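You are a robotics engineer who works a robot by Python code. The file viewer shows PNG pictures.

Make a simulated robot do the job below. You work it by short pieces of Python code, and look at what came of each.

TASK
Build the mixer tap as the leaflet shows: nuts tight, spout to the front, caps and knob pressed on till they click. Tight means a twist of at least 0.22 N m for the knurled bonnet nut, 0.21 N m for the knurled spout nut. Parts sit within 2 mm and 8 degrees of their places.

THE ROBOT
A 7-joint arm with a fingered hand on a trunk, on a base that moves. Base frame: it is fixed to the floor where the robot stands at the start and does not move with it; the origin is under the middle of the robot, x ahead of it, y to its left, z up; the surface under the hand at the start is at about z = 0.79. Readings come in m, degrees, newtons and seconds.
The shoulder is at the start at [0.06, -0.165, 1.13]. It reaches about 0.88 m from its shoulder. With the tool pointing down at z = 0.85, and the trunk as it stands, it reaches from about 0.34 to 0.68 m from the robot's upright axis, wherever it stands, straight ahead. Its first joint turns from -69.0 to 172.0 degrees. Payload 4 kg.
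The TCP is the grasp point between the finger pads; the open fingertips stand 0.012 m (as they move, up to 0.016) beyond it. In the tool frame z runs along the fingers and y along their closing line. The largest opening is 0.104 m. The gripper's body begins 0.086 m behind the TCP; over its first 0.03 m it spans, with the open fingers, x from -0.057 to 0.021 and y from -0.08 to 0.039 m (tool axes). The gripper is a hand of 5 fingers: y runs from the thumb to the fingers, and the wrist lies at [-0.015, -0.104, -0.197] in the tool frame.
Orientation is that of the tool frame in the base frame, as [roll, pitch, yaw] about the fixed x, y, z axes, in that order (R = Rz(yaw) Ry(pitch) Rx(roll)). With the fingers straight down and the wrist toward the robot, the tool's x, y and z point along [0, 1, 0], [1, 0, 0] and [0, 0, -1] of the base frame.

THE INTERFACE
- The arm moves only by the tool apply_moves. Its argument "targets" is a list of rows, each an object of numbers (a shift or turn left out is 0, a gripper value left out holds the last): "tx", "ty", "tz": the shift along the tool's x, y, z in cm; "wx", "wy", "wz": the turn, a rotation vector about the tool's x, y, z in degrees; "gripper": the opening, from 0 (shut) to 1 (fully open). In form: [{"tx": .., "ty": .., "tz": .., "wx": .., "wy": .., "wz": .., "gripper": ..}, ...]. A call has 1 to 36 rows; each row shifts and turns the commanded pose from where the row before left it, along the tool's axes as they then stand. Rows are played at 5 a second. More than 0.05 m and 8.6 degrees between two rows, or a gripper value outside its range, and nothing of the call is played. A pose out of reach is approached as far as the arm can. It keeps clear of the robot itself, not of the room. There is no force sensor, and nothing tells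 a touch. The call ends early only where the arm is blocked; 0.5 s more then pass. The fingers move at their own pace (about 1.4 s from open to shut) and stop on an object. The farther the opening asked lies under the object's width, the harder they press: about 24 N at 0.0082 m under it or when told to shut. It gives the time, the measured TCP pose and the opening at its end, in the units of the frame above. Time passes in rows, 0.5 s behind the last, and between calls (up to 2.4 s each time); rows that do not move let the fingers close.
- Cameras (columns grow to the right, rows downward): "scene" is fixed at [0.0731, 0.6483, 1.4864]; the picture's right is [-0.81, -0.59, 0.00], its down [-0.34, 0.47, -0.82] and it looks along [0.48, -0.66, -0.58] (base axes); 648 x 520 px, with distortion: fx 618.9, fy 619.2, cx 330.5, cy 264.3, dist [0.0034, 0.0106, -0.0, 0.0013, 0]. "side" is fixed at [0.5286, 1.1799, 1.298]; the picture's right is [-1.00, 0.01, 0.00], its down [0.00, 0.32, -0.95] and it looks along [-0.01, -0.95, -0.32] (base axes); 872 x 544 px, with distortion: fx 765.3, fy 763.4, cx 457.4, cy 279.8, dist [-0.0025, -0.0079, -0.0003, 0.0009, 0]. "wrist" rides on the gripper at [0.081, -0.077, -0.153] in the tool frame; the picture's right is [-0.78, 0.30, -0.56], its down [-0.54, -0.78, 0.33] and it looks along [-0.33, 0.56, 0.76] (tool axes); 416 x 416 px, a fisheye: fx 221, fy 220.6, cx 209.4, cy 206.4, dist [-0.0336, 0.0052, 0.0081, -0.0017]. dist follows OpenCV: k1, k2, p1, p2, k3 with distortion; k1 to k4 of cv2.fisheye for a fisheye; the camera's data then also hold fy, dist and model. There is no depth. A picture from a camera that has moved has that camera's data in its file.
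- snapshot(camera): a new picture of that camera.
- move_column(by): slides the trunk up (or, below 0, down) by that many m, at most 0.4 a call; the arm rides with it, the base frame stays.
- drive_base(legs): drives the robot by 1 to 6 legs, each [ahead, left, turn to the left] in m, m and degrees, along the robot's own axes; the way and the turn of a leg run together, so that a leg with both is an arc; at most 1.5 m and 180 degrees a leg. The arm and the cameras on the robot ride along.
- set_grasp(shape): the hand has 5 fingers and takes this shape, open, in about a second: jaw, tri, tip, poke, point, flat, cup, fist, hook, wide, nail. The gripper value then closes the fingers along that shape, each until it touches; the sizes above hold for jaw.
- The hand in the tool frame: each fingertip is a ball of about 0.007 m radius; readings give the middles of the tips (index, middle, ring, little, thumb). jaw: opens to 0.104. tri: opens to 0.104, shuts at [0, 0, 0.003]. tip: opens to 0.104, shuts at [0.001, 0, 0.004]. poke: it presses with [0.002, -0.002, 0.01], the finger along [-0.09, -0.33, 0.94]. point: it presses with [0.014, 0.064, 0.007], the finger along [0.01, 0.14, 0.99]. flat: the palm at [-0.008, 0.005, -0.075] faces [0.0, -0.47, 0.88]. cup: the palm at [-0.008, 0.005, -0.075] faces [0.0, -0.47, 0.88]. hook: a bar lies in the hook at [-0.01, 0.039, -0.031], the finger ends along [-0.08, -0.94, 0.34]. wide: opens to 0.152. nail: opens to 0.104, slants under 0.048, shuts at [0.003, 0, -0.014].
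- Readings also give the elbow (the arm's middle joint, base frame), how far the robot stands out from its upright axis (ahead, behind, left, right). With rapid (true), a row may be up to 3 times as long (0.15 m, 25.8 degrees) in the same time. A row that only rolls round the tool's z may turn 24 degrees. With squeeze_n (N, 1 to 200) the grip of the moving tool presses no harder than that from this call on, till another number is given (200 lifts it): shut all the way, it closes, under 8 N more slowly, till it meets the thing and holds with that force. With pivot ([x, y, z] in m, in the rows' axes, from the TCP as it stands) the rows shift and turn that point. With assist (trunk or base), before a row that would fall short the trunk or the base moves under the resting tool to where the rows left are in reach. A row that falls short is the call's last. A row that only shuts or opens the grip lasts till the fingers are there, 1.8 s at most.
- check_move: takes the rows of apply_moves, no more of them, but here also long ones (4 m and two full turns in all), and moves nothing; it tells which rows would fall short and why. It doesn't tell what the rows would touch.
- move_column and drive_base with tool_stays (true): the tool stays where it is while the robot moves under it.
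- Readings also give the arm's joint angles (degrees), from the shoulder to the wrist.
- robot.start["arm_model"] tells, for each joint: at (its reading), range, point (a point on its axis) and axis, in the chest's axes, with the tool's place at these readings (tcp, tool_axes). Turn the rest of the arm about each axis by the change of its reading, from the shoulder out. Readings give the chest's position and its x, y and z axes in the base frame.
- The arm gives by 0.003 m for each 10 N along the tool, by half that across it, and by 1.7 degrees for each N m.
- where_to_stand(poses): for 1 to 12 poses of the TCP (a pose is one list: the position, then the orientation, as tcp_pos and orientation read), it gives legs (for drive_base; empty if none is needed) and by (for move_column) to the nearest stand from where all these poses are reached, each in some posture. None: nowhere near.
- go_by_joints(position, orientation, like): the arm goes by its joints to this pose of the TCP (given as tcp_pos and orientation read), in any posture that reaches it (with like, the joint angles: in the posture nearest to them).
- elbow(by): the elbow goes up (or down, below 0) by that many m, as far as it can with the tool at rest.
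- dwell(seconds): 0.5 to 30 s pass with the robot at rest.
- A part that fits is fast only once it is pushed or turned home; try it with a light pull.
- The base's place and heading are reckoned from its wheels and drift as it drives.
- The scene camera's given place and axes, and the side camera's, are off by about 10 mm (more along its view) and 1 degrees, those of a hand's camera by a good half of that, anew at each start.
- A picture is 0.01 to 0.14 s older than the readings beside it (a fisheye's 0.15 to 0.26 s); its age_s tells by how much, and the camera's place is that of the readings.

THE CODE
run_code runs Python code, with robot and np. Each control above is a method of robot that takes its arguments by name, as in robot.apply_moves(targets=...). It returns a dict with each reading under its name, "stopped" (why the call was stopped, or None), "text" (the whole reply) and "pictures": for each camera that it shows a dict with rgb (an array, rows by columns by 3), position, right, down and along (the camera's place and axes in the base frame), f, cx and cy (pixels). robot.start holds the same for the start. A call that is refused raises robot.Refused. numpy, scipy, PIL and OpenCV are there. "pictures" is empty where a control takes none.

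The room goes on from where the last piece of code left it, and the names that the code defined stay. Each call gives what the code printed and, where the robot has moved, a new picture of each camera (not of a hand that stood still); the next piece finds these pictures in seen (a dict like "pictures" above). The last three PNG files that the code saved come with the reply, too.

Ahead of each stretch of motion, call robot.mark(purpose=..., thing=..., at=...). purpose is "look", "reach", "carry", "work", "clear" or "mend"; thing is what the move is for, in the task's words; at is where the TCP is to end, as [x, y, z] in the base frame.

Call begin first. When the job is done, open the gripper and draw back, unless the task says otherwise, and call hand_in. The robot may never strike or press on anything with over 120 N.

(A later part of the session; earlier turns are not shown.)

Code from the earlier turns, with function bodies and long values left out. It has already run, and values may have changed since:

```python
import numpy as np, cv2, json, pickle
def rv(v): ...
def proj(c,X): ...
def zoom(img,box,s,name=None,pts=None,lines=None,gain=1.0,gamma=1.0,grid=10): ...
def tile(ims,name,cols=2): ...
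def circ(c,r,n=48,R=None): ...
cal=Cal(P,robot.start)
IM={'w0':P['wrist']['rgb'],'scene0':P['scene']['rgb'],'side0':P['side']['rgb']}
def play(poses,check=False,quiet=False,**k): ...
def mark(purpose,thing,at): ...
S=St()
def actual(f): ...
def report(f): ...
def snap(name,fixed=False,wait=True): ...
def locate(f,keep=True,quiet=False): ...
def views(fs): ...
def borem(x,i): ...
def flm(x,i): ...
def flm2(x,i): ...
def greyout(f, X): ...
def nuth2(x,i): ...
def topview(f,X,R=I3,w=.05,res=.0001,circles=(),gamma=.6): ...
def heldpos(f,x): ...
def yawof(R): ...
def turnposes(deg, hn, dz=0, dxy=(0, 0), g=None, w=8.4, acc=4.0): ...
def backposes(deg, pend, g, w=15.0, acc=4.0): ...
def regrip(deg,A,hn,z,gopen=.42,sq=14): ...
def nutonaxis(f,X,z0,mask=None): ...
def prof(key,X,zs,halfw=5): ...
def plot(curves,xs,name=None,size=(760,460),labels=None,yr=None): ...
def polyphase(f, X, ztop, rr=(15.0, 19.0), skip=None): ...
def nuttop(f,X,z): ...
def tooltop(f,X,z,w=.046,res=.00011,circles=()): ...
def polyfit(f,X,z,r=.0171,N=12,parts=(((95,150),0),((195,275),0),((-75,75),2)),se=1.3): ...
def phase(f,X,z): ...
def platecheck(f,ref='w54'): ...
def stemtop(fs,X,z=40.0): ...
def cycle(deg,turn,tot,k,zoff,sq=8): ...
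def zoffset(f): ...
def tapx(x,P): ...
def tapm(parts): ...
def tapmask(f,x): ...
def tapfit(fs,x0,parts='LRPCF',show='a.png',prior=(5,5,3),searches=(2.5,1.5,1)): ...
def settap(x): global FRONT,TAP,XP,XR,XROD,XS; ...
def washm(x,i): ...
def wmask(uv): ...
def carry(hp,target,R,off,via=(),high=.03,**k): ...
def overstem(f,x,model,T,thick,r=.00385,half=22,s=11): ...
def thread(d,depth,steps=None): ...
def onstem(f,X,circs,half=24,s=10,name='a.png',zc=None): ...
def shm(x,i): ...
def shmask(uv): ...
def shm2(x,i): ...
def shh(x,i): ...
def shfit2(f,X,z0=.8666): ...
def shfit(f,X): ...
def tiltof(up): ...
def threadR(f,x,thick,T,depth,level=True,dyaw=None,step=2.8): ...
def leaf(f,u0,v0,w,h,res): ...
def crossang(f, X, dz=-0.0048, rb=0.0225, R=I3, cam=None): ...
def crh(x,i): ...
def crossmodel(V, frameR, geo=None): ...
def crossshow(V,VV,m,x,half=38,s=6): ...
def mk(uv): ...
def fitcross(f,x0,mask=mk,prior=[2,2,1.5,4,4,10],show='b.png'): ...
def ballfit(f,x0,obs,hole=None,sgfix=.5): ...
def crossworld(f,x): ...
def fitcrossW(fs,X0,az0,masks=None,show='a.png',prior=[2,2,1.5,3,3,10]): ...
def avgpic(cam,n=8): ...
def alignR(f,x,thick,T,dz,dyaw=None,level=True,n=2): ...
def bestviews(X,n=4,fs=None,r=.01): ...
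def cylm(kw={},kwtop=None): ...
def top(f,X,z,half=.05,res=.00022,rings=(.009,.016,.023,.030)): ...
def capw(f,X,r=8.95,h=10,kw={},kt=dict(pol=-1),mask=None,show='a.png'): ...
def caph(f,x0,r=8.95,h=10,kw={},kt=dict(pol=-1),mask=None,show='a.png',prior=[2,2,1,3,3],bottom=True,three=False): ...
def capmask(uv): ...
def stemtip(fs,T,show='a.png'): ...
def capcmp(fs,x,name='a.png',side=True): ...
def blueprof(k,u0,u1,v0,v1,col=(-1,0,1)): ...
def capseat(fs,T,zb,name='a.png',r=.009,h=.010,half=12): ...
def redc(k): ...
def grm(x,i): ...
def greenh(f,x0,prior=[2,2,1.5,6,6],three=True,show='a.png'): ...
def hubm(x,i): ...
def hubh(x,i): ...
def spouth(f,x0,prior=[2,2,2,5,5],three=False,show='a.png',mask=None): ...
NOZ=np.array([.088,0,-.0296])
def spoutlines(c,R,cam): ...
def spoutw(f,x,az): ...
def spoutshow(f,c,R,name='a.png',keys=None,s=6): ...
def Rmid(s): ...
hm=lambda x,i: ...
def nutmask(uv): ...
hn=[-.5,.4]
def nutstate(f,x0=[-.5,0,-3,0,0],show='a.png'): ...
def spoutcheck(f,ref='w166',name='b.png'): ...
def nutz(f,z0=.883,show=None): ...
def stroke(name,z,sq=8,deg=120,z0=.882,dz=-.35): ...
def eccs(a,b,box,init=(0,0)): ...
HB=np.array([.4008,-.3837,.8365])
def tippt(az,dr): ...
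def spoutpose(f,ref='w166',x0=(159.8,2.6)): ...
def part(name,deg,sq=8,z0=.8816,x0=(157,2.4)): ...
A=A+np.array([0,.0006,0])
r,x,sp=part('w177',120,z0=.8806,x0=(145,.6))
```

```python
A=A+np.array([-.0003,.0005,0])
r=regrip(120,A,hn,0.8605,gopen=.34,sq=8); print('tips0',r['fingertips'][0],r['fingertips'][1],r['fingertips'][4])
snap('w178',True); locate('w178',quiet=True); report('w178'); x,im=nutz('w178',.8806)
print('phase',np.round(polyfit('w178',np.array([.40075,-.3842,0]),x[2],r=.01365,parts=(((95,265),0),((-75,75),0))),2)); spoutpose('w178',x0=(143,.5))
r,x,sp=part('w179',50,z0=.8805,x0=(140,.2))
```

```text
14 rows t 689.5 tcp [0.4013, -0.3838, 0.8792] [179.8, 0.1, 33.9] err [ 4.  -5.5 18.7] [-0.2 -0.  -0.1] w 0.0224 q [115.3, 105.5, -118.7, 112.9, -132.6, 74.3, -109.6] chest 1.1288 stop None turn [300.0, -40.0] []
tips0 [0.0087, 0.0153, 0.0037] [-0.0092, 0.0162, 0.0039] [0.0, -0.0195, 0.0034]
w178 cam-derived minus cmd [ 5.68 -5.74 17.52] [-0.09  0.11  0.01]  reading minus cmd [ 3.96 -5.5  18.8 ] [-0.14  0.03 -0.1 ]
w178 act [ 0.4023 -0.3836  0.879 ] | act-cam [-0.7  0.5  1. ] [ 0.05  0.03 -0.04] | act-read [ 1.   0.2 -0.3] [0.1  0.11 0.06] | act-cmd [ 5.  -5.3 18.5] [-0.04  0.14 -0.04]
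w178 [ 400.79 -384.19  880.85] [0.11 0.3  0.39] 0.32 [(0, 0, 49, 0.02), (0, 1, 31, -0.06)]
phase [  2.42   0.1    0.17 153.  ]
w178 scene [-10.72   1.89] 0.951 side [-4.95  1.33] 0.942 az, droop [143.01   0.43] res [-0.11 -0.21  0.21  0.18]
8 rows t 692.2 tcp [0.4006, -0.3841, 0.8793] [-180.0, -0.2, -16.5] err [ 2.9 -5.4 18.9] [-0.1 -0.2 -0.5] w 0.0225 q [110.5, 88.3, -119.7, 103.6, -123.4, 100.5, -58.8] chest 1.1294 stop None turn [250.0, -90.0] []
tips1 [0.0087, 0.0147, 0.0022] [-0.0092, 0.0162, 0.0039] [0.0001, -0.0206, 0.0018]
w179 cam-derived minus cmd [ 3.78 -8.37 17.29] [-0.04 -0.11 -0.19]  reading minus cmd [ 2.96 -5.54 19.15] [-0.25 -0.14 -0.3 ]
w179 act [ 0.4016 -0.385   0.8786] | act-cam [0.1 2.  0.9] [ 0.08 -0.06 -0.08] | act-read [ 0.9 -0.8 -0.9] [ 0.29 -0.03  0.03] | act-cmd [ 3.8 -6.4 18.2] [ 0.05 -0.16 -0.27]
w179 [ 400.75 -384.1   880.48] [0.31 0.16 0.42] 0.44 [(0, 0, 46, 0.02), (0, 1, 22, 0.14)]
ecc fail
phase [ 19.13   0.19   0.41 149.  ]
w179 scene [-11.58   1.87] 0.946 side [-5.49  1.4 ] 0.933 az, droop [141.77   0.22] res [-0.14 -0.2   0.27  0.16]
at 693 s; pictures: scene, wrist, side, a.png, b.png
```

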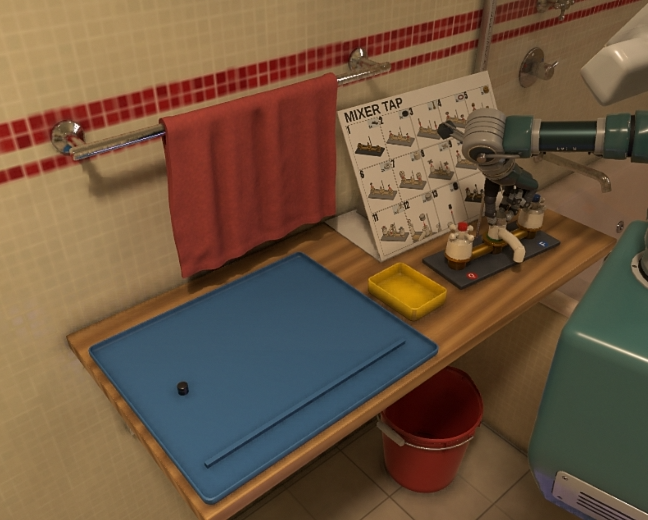

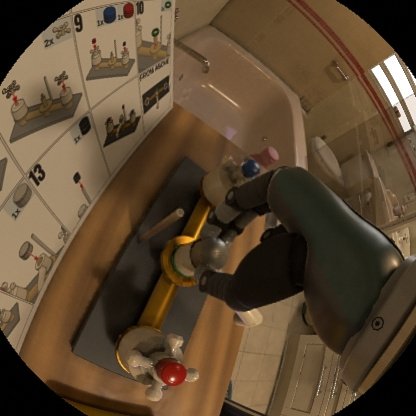

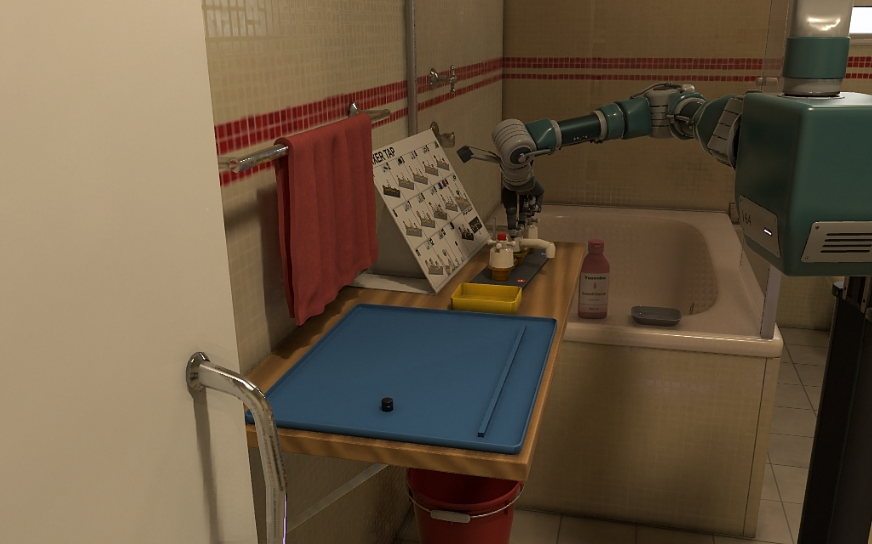

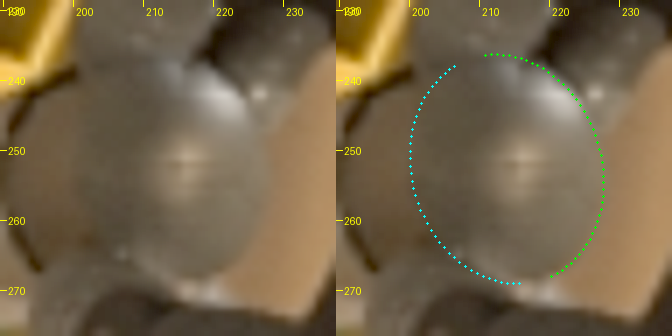

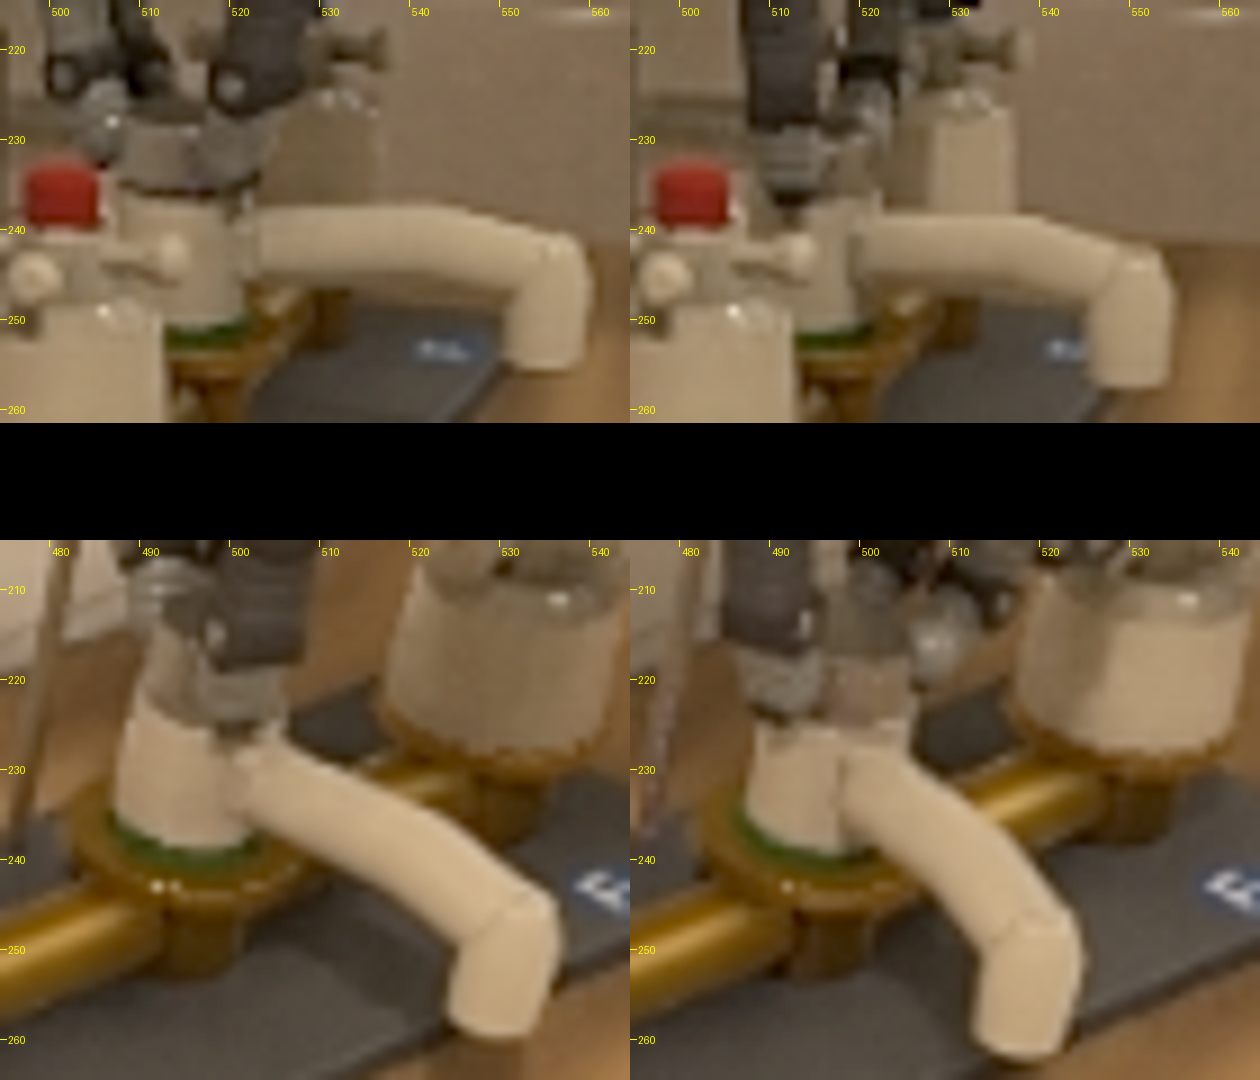

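```python
r,x,sp=part('w180',40,z0=.8804,x0=(139,.0))
```

```text
7 rows t 694.6 tcp [0.4011, -0.3844, 0.8774] [179.9, 0.0, -56.1] err [ 3.3 -5.3 17.2] [-0.1  0.1 -0.1] w 0.0217 q [104.6, 77.5, -116.7, 85.6, -103.2, 111.1, -28.3] chest 1.1284 stop None turn [210.0, -130.0] []
tips1 [0.009, 0.0135, 0.0028] [-0.0081, 0.017, 0.0046] [-0.0011, -0.0199, 0.0025]
w180 cam-derived minus cmd [ 3.33 -8.03 18.32] [-0.08  0.16  0.01]  reading minus cmd [ 3.44 -5.3  17.26] [-0.06  0.08 -0.1 ]
w180 act [ 0.4012 -0.3864  0.8775] | act-cam [ 0.2  0.8 -1. ] [0.04 0.08 0.01] | act-read [ 0. -2.  0.] [0.01 0.15 0.12] | act-cmd [ 3.5 -7.3 17.3] [-0.04  0.23  0.02]
w180 [ 400.53 -384.26  880.33] [0.57 0.2  0.73] 0.42 [(0, 0, 47, -0.02), (0, 1, 26, -0.11)]
ecc fail
phase [ 25.12   0.23   0.2  150.  ]
w180 scene [-12.09   1.9 ] 0.94 side [-5.63  1.59] 0.927 az, droop [141.16   0.25] res [-0.09 -0.13  0.17  0.11]
at 695 s; pictures: scene, wrist, side, a.png, b.png
```

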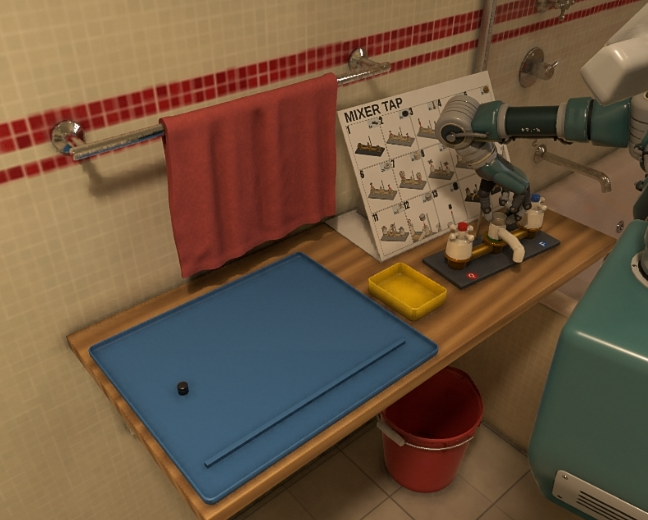

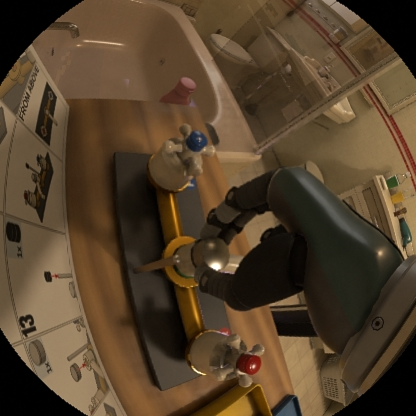

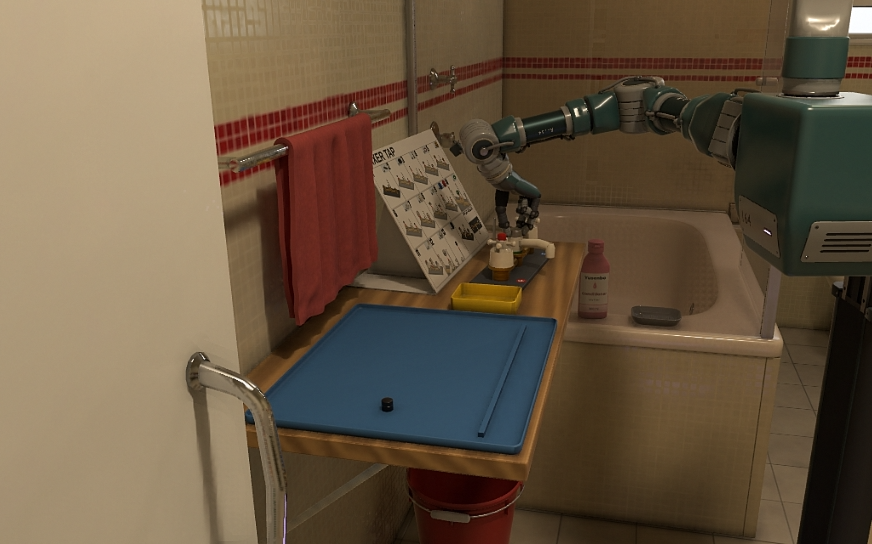

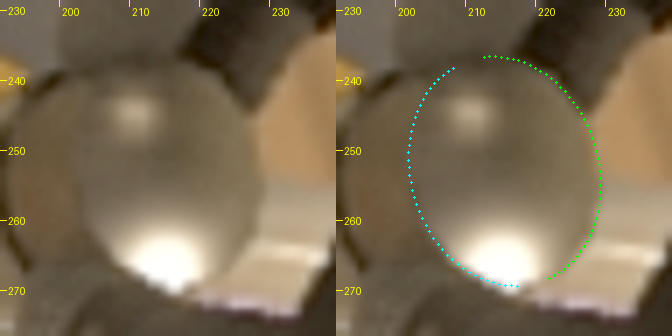

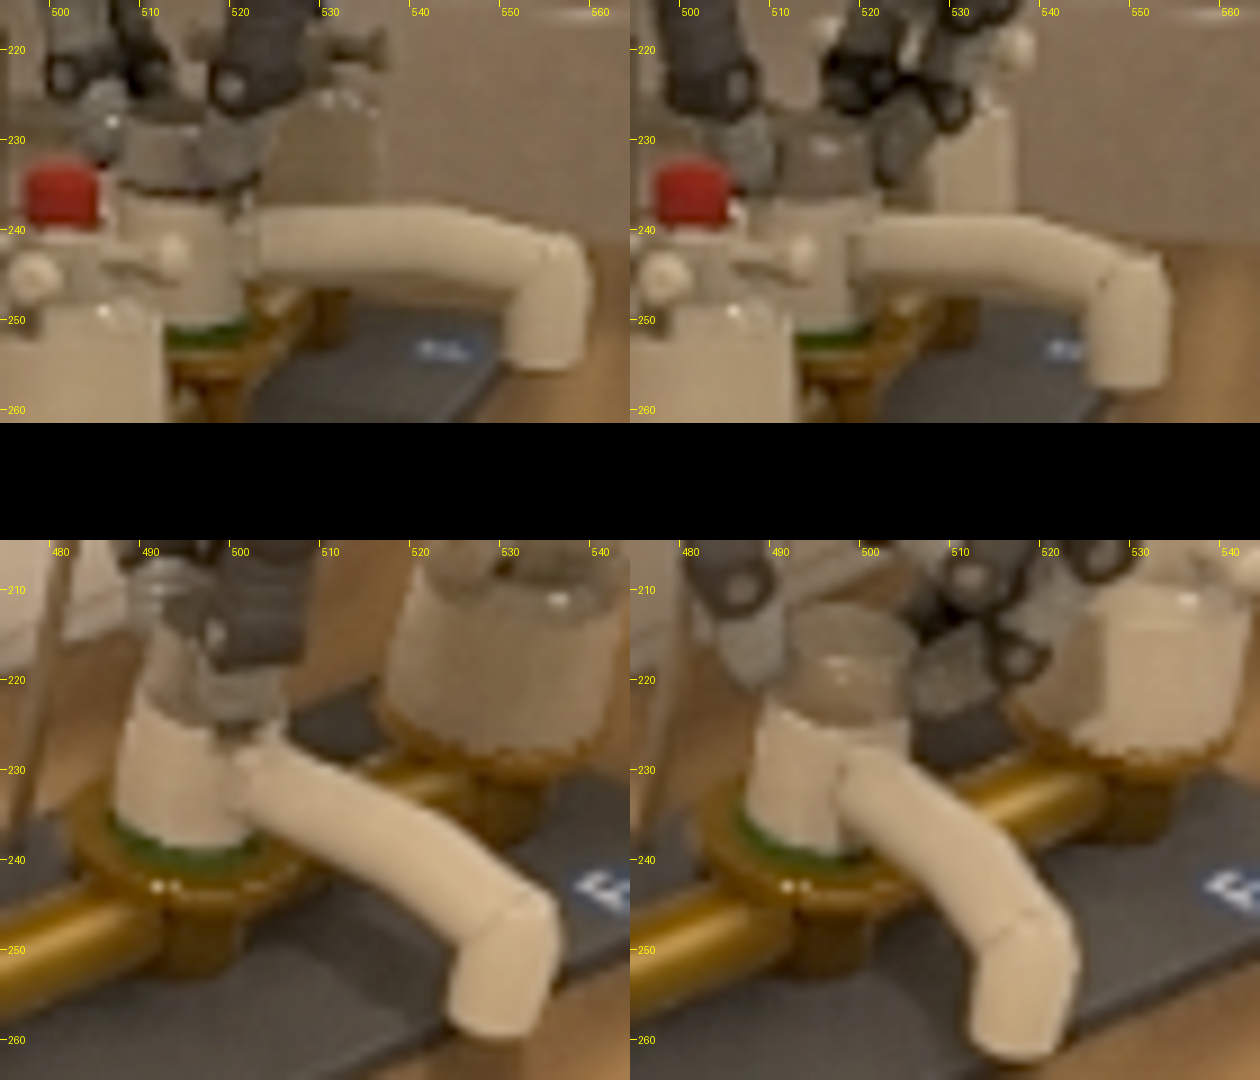

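```python
def tubeov(f,az,dr=0.2,name='a.png'):
    R=rv([0,0,az])@rv([0,dr,0]); c=HB+R@np.array([0,0,.0296]); ims=[]
    for (im,cam),box in zip(views(['scene'+f,'side'+f]),[(480,210,545,270),(500,220,565,265)]):
        L=[proj(cam,np.array([c+R@[s,0,z] for z in np.arange(-.03,.0051,.005)])) for s in (.02,.035,.05,.065,.08)]
        L+= [proj(cam,circ(c+R@NOZ,.0085,24,R))]
        ims.append(zoom(im,box,14,gamma=.65,lines=L))
    tile(ims,name,1)
tubeov('w180',141.2)
```

```text
at 695 s; pictures: a.png
```

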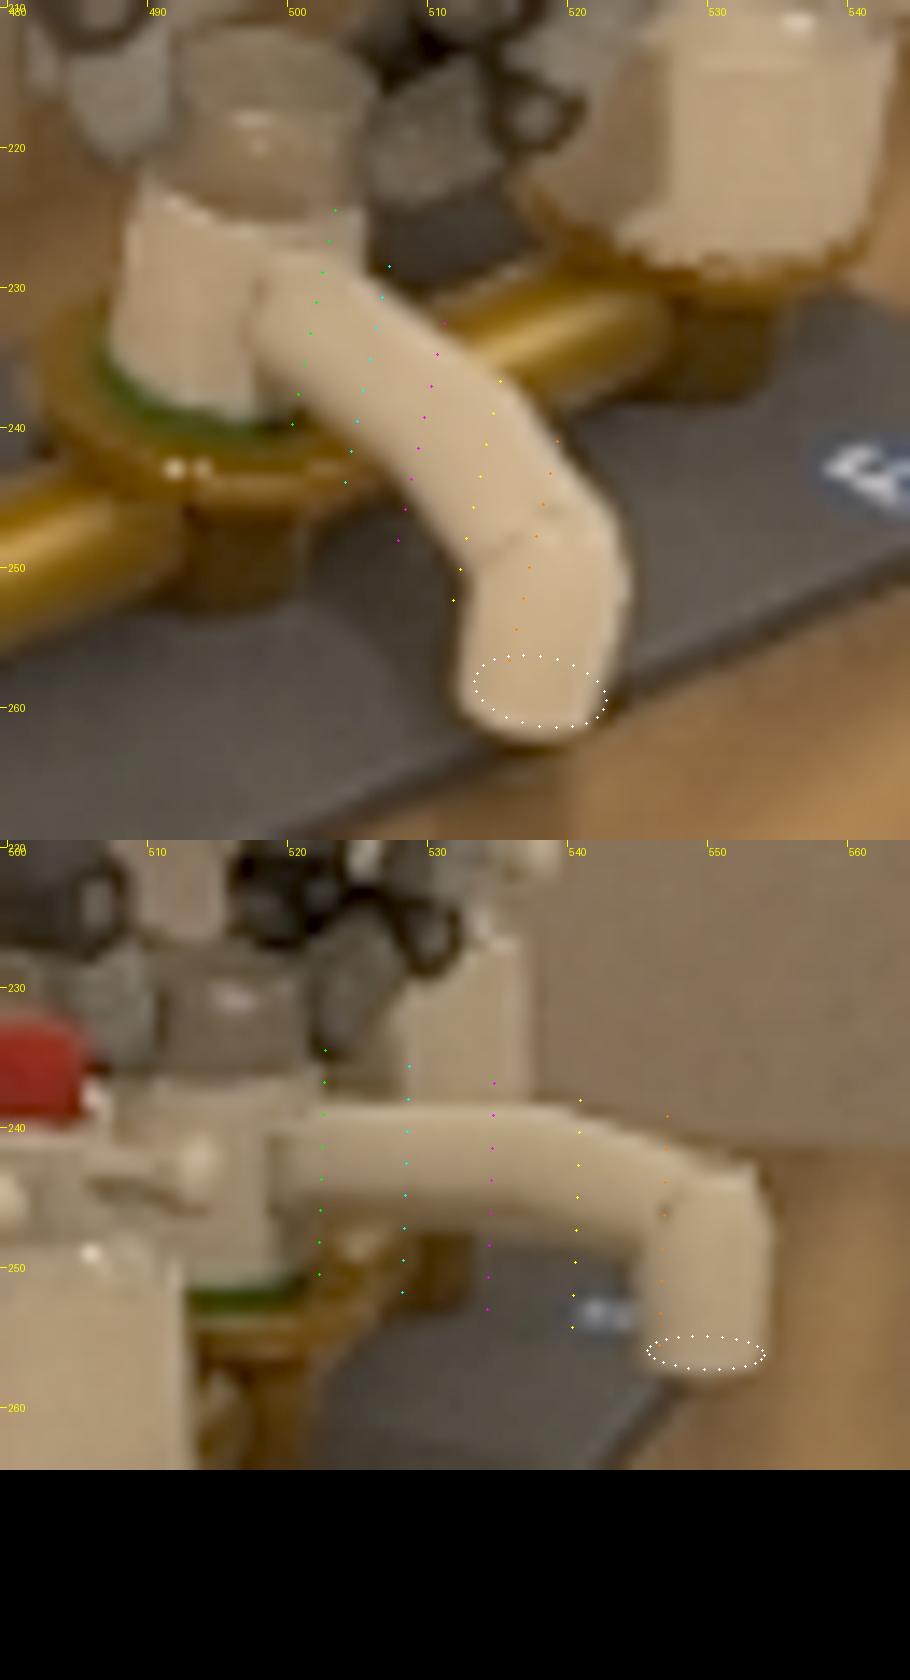

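```python
OFFN=np.array([3.8,-6.4,18.2])*1e-3; PO=np.array([.4008,-.3839,0])
def sp_pose(phi,s,l,z,g=.42,yaw=None):
    p=PO+rv([0,0,phi])@np.array([s,l,0])*1e-3+[0,0,z]
    return (p-OFFN, rv([0,0,(phi-180 if yaw is None else yaw)-yawof(S.R)])@S.R, g)
print(yawof(S.R))
P1=[(S.p,S.R,.42)]+[sp_pose(141.2,s,l,z,yaw=y) for s,l,z,y in [(4,0,.8785,-54),(14,0,.8785,-50),(28,0,.877,-46),(42,1,.873,-44),(53,2,.8685,-44),(59.5,3.5,.8652,-44)]]
phis=[133,136,139,141.5,144,146.5,149,151.5,154,156.3,158.2,159.7,160.6]
P2=[sp_pose(ph,62,15,.8638) for ph in phis]
for p,R,g in P1+P2: print(((p+OFFN-PO)*1e3).round(1),round(yawof(R),1))
play(P1+P2,check=True)
```

```text
-56.000000000000455
[  0.8  -1.6 878.4] -56.0
[ -3.1   2.5 878.5] -54.0
[-10.9   8.8 878.5] -50.0
[-21.8  17.5 877. ] -46.0
[-33.4  25.5 873. ] -44.0
[-42.6  31.7 868.5] -44.0
[-48.6  34.6 865.2] -44.0
[-53.3  35.1 863.8] -47.0
[-55.   32.3 863.8] -44.0
[-56.6  29.4 863.8] -41.0
[-57.9  26.9 863.8] -38.5
[-59.   24.3 863.8] -36.0
[-60.   21.7 863.8] -33.5
[-60.9  19.1 863.8] -31.0
[-61.6  16.4 863.8] -28.5
[-62.3  13.7 863.8] -26.0
[-62.8  11.2 863.8] -23.7
[-63.1   9.1 863.8] -21.8
[-63.4   7.4 863.8] -20.3
[-63.5   6.4 863.8] -19.4
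check: every row is in reach
fingertips at the last pose, as now bent (base frame): [[0.341, -0.392, 0.861], [0.324, -0.39, 0.86], [0.315, -0.364, 0.928], [0.304, -0.359, 0.933], [0.344, -0.359, 0.86]]
at 695 s; pictures: scene, wrist, side
```

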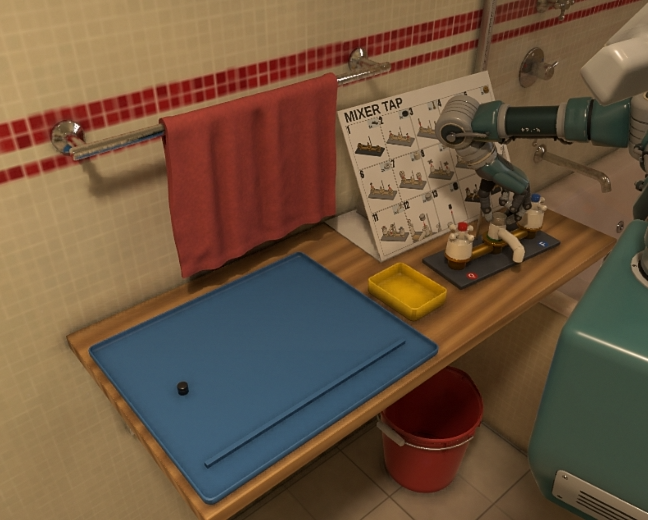

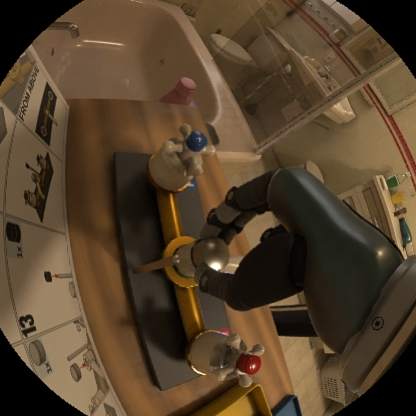

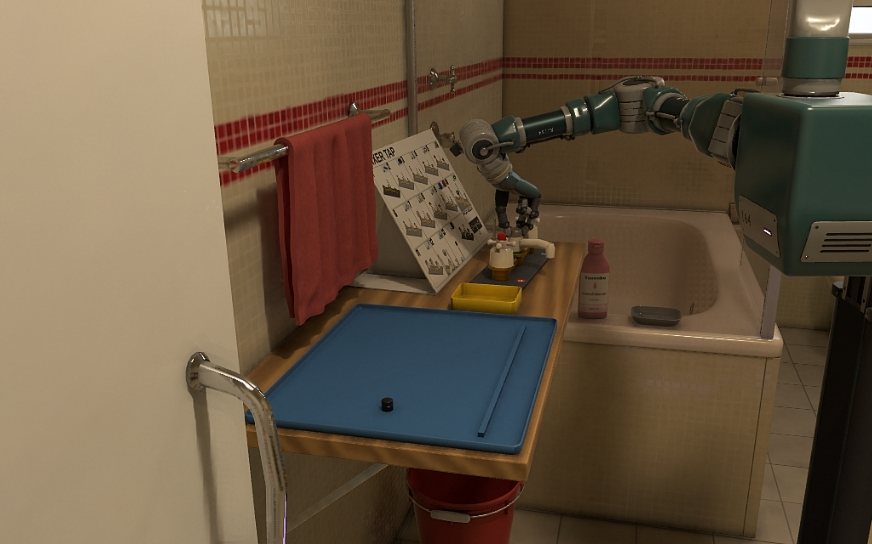

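```python
P1=[(S.p,S.R,.42)]+[sp_pose(141.2,s,l,z,yaw=y) for s,l,z,y in [(4,0,.8785,-55),(14,0,.8785,-53),(28,0,.877,-51),(42,1,.873,-49.3),(53,2,.8685,-48.2),(59.5,3.5,.8652,-47.4)]]+[P2[0]]
mark('reach','spout',P2[0][0]+OFFN)
r=play(P1); print(r['fingertips'])
snap('w181',True); locate('w181',quiet=True); report('w181'); spoutpose('w181',x0=(141,.2))
pa,Ra=actual('w181'); Rs=rv([0,0,141.2])
for t in r['fingertips']: X=pa+Ra@np.array(t); print((Rs.T@(X-PO)*1e3).round(1))
tile([zoom(IM['scenew181'],(475,190,555,270),8,gamma=.65),zoom(IM['sidew181'],(495,195,575,275),8,gamma=.65),zoom(IM['w181'],(130,180,290,340),4,gamma=.65)],'a.png',2)
```

```text
8 rows t 698.2 tcp [0.3483, -0.3482, 0.8647] [179.7, -0.1, -47.2] err [ 4.6 -5.8 19.1] [-0.3  0.2 -0.2] w 0.0447 q [104.3, 87.3, -116.1, 105.0, -108.7, 112.2, -26.5] chest 1.1286 stop None turn [220.0, -120.0] []
[[0.0087, 0.0294, 0.0044], [-0.009, 0.0296, 0.004], [-0.0246, -0.0066, -0.0549], [-0.0358, -0.0082, -0.0614], [-0.0004, -0.0296, 0.0027]]
w181 cam-derived minus cmd [ 3.91 -6.04 19.14] [-0.11  0.23 -0.17]  reading minus cmd [ 4.25 -6.21 19.2 ] [-0.2   0.22 -0.2 ]
w181 act [ 0.3479 -0.348   0.8647] | act-cam [ 0.2  0.4 -0.1] [ 0.02 -0.01  0.  ] | act-read [-0.1  0.6 -0.1] [0.12 0.   0.04] | act-cmd [ 4.1 -5.6 19.1] [-0.09  0.22 -0.16]
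w181 scene [-12.16   2.07] 0.925 side [-5.52  1.82] 0.852 az, droop [141.16   0.53] res [-0.04 -0.09  0.08  0.08]
[ 59.4  35.5 860.4]
[ 77.   33.2 860.8]
[ 87.   -5.1 919.6]
[ 97.8  -8.4 926.1]
[ 59.8 -24.2 861.9]
at 699 s; pictures: scene, wrist, side, a.png
```

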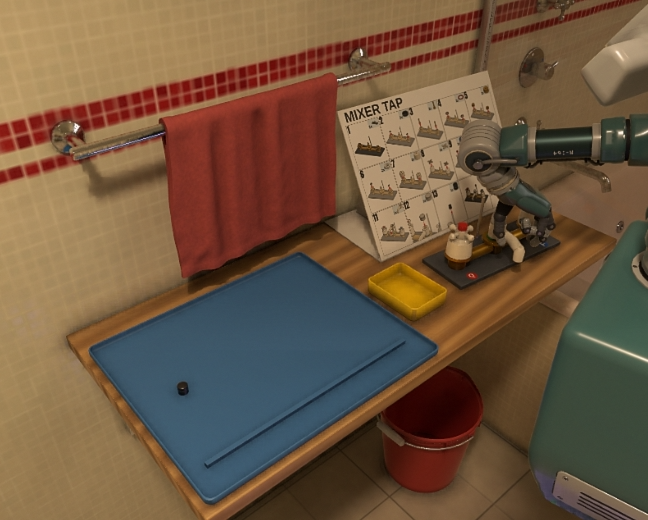

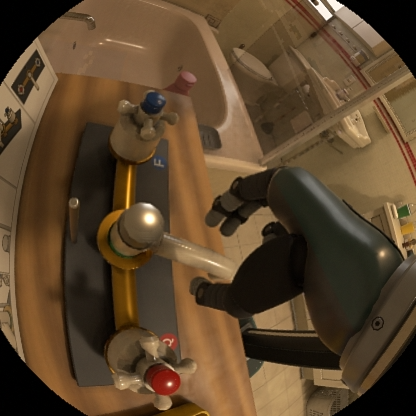

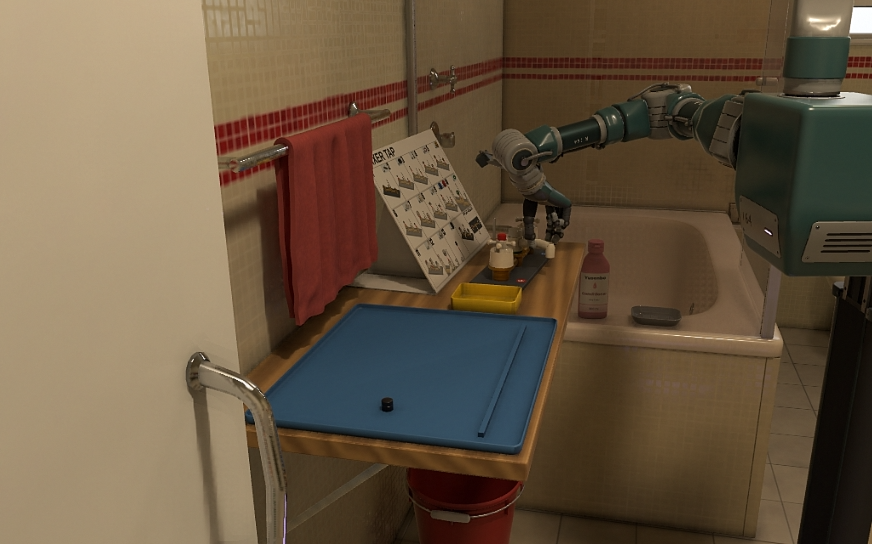

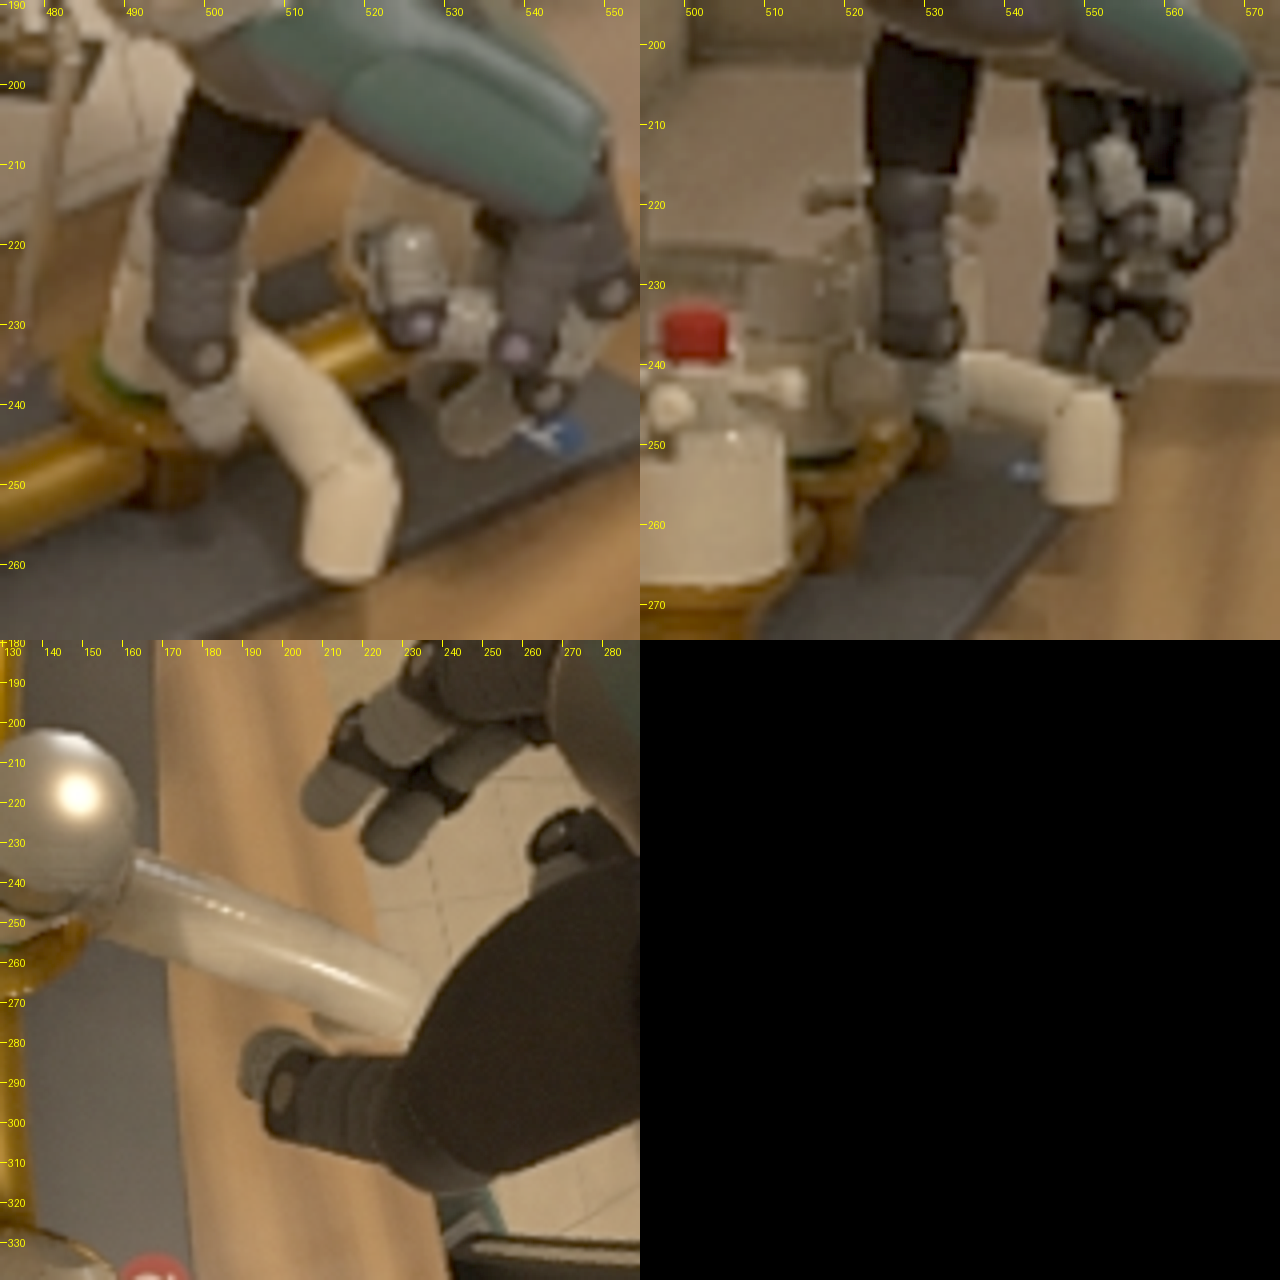

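```python
OFFN=np.array([4.1,-5.7,19.0])*1e-3
P2=[sp_pose(ph,62,15,.8632) for ph in [135.5,138.5,141.3,144,146.5,149,151.5,154,156.3,158.2,159.6,160.4]]
mark('work','spout',P2[-1][0]+OFFN)
r=play(P2); print(r['fingertips'])
snap('w182',True); locate('w182',quiet=True); report('w182'); spoutpose('w182',x0=(160,.3))
pa,Ra=actual('w182'); Rs=rv([0,0,160.4])
for t in r['fingertips']: X=pa+Ra@np.array(t); print((Rs.T@(X-PO)*1e3).round(1))
tile([zoom(IM['scenew182'],(475,190,555,270),8,gamma=.65),zoom(IM['sidew182'],(495,195,575,275),8,gamma=.65),zoom(IM['w182'],(110,180,270,340),4,gamma=.65)],'a.png',2)
```

```text
12 rows t 702.3 tcp [0.3365, -0.3768, 0.863] [179.9, 0.1, -19.7] err [ 3.2 -5.3 18.8] [-0.1  0.1 -0.1] w 0.0433 q [104.7, 97.8, -114.7, 113.5, -126.3, 103.7, -55.3] chest 1.1257 stop None turn [250.0, -90.0] []
[[0.0087, 0.0294, 0.0044], [-0.009, 0.0296, 0.004], [-0.0246, -0.0066, -0.0549], [-0.0358, -0.0082, -0.0614], [-0.0004, -0.0296, 0.0027]]
w182 cam-derived minus cmd [ 4.09 -4.62 18.47] [-0.12  0.21  0.  ]  reading minus cmd [ 3.24 -5.27 18.8 ] [-0.06  0.13 -0.1 ]
w182 act [ 0.3375 -0.3767  0.8627] | act-cam [ 0.1 -0.5  0. ] [ 0.08 -0.07  0.09] | act-read [ 1.   0.1 -0.3] [0.03 0.01 0.19] | act-cmd [ 4.2 -5.2 18.5] [-0.03  0.14  0.09]
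w182 scene [ 5.5  -3.86] 0.97 side [ 1.53 -2.51] 0.9 az, droop [171.08   2.03] res [ 0.1   0.19 -0.53 -0.13]
[ 53.4  43.9 858.3]
[ 71.1  44.1 858.8]
[ 86.6   7.8 917.6]
[ 97.8   6.2 924.2]
[ 62.5 -15.1 860. ]
at 703 s; pictures: scene, wrist, side, a.png
```

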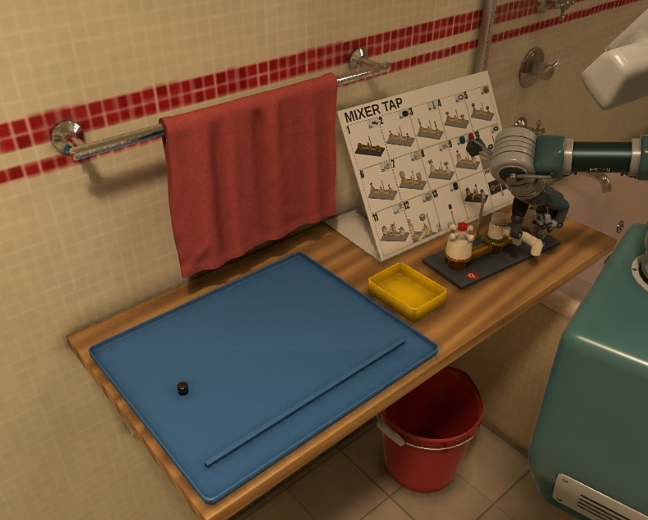

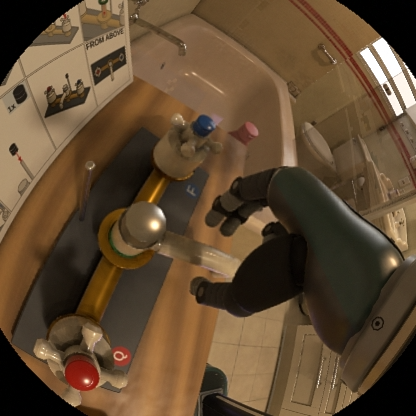

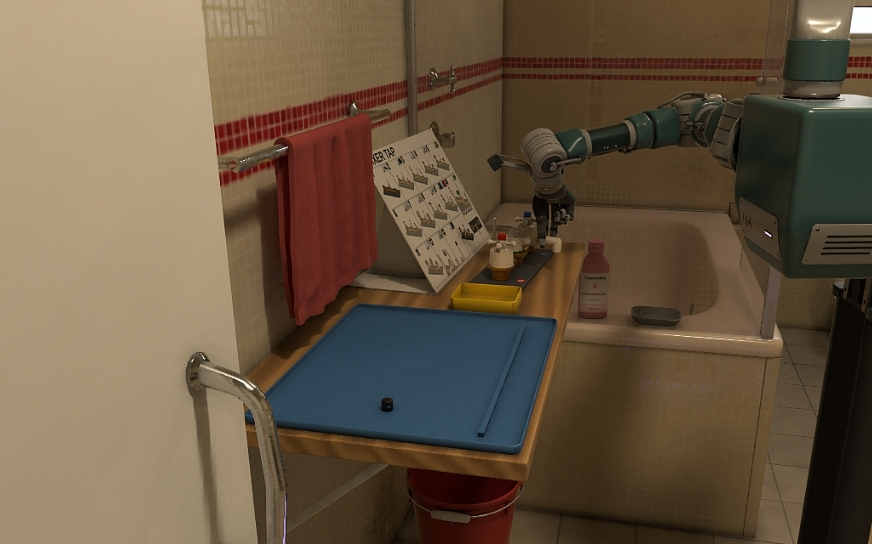

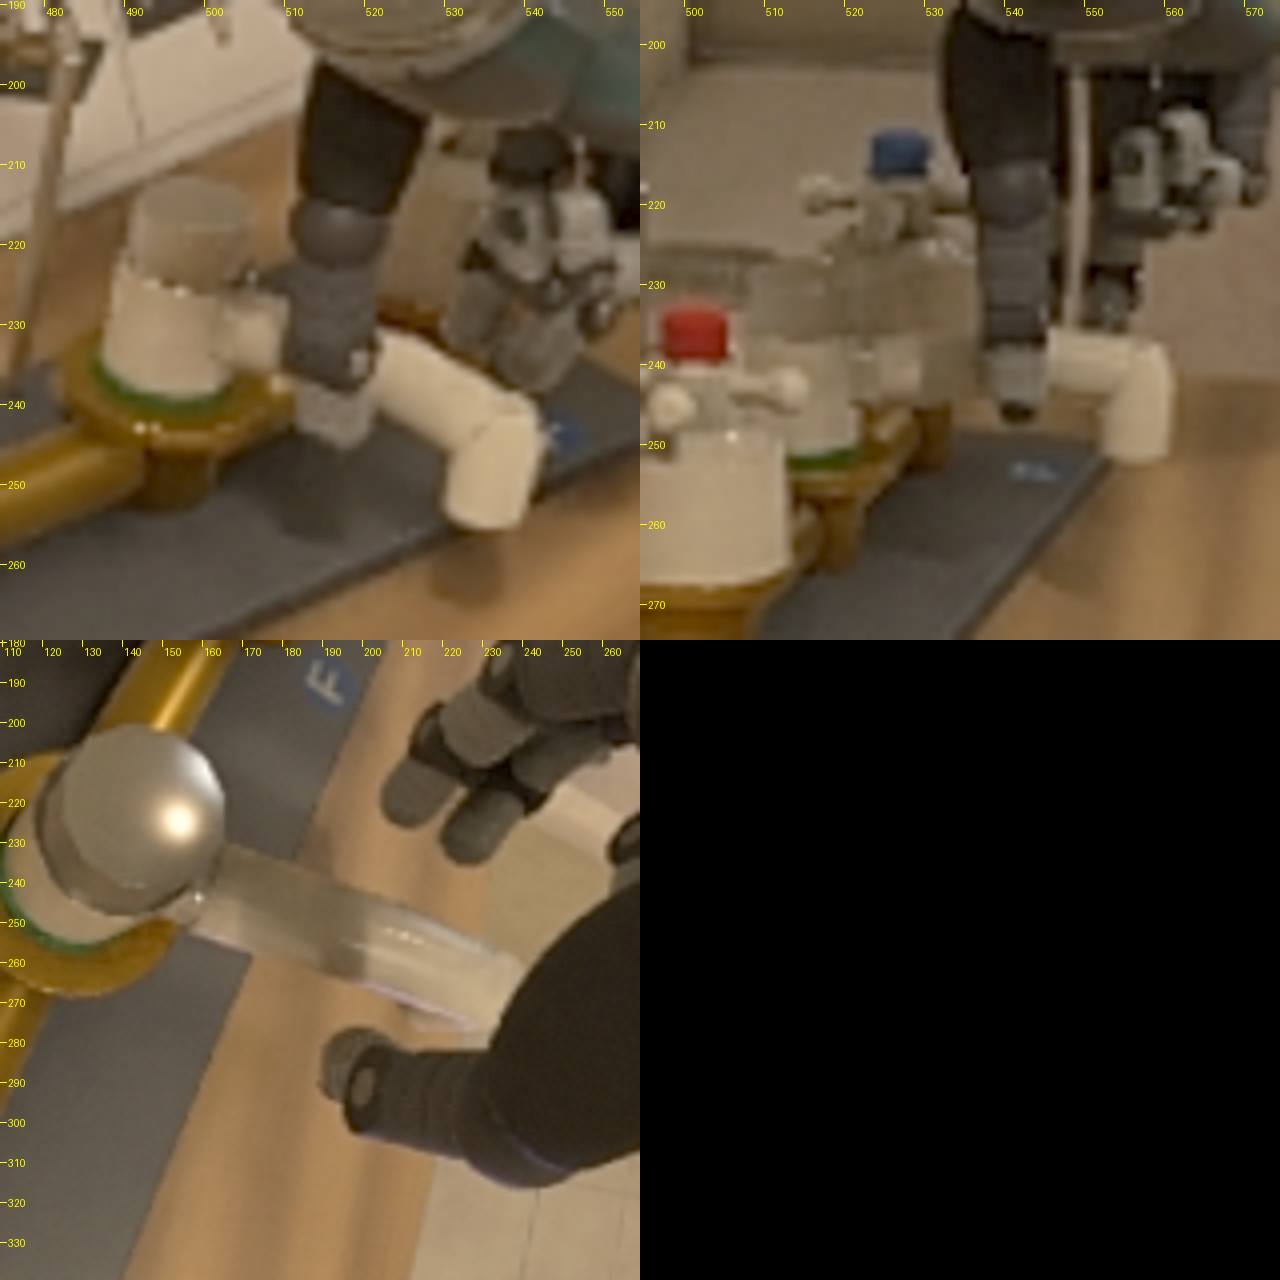

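```python
snap('w183',True); locate('w183',quiet=True); report('w183'); spoutpose('w183',x0=(171,.3))
for f in ['w181','w182','w183']:
    x,im=nutz(f,.8804); print('phase',np.round(polyfit(f,np.array([.40075,-.3842,0]),x[2],r=.01365,parts=(((95,265),0),((-75,75),0))),2))
print(tapfit(['w181'],TAP,show=None)); print(tapfit(['w183'],TAP,show=None))
def tubew(f,az,dr=.2):
    R=rv([0,0,az])@rv([0,dr,0]); c=HB+R@np.array([0,0,.0296]); cam=cal.cam(f)
    ax=np.array([c+R@[s,0,np.interp(s,[.016,.035,.05,.065,.08,.088],[-.0105,-.0082,-.006,-.005,-.0075,-.009])] for s in np.arange(.016,.088,.002)])
    L=[proj(cam,ax)]
    for sg in (1,-1):
        n=np.cross(R[:,0],ax-cam['pos']); n/=np.linalg.norm(n,axis=1)[:,None]; L.append(proj(cam,ax+sg*n*.0075))
    return zoom(IM[f],(100,190,260,310),6,gamma=.65,lines=L)
tile([tubew('w181',141.2),tubew('w183',171)],'a.png',1)
tubeov('w183',171,name='b.png')
```

```text
w183 cam-derived minus cmd [ 3.98 -4.61 18.47] [-0.11  0.21 -0.  ]  reading minus cmd [ 3.14 -5.27 18.8 ] [-0.06  0.13 -0.1 ]
w183 act [ 0.3374 -0.3767  0.8626] | act-cam [ 0.2 -0.5 -0. ] [ 0.08 -0.07  0.08] | act-read [ 1.   0.1 -0.4] [0.02 0.02 0.18] | act-cmd [ 4.2 -5.1 18.4] [-0.04  0.15  0.08]
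w183 scene [ 5.52 -3.9 ] 0.97 side [ 1.54 -2.52] 0.901 az, droop [171.15   2.03] res [ 0.11  0.2  -0.54 -0.14]
w181 [ 401.07 -383.98  880.39] [0.19 0.11 0.43] 0.33 [(0, 0, 55, 0.02), (0, 1, 54, 0.02)]
phase [ 23.04   0.22   0.13 183.  ]
w182 [ 400.95 -383.95  881.16] [0.12 0.16 0.38] 0.29 [(0, 0, 63, 0.01), (0, 1, 51, 0.01)]
phase [ 20.95   0.21   0.12 187.  ]
w183 [ 400.92 -383.99  880.92] [0.12 0.16 0.39] 0.31 [(0, 0, 63, 0.01), (0, 1, 52, -0.02)]
phase [ 21.11   0.23   0.13 192.  ]
tap [ 3.31 -1.36  2.  ] [0.17 0.12 0.13] 0.24 [(0, 0, 13, -0.05), (0, 2, 37, -0.11), (0, 3, 1, -0.15), (0, 4, 23, -0.0)]
[ 3.3123 -1.3636  2.0008]
tap [ 3.47 -1.21  2.01] [0.13 0.1  0.13] 0.3 [(0, 0, 6, -0.18), (0, 2, 57, -0.12), (0, 3, 22, -0.41), (0, 4, 25, -0.06)]
[ 3.4665 -1.2103  2.0146]
at 703 s; pictures: scene, wrist, side, a.png, b.png
```

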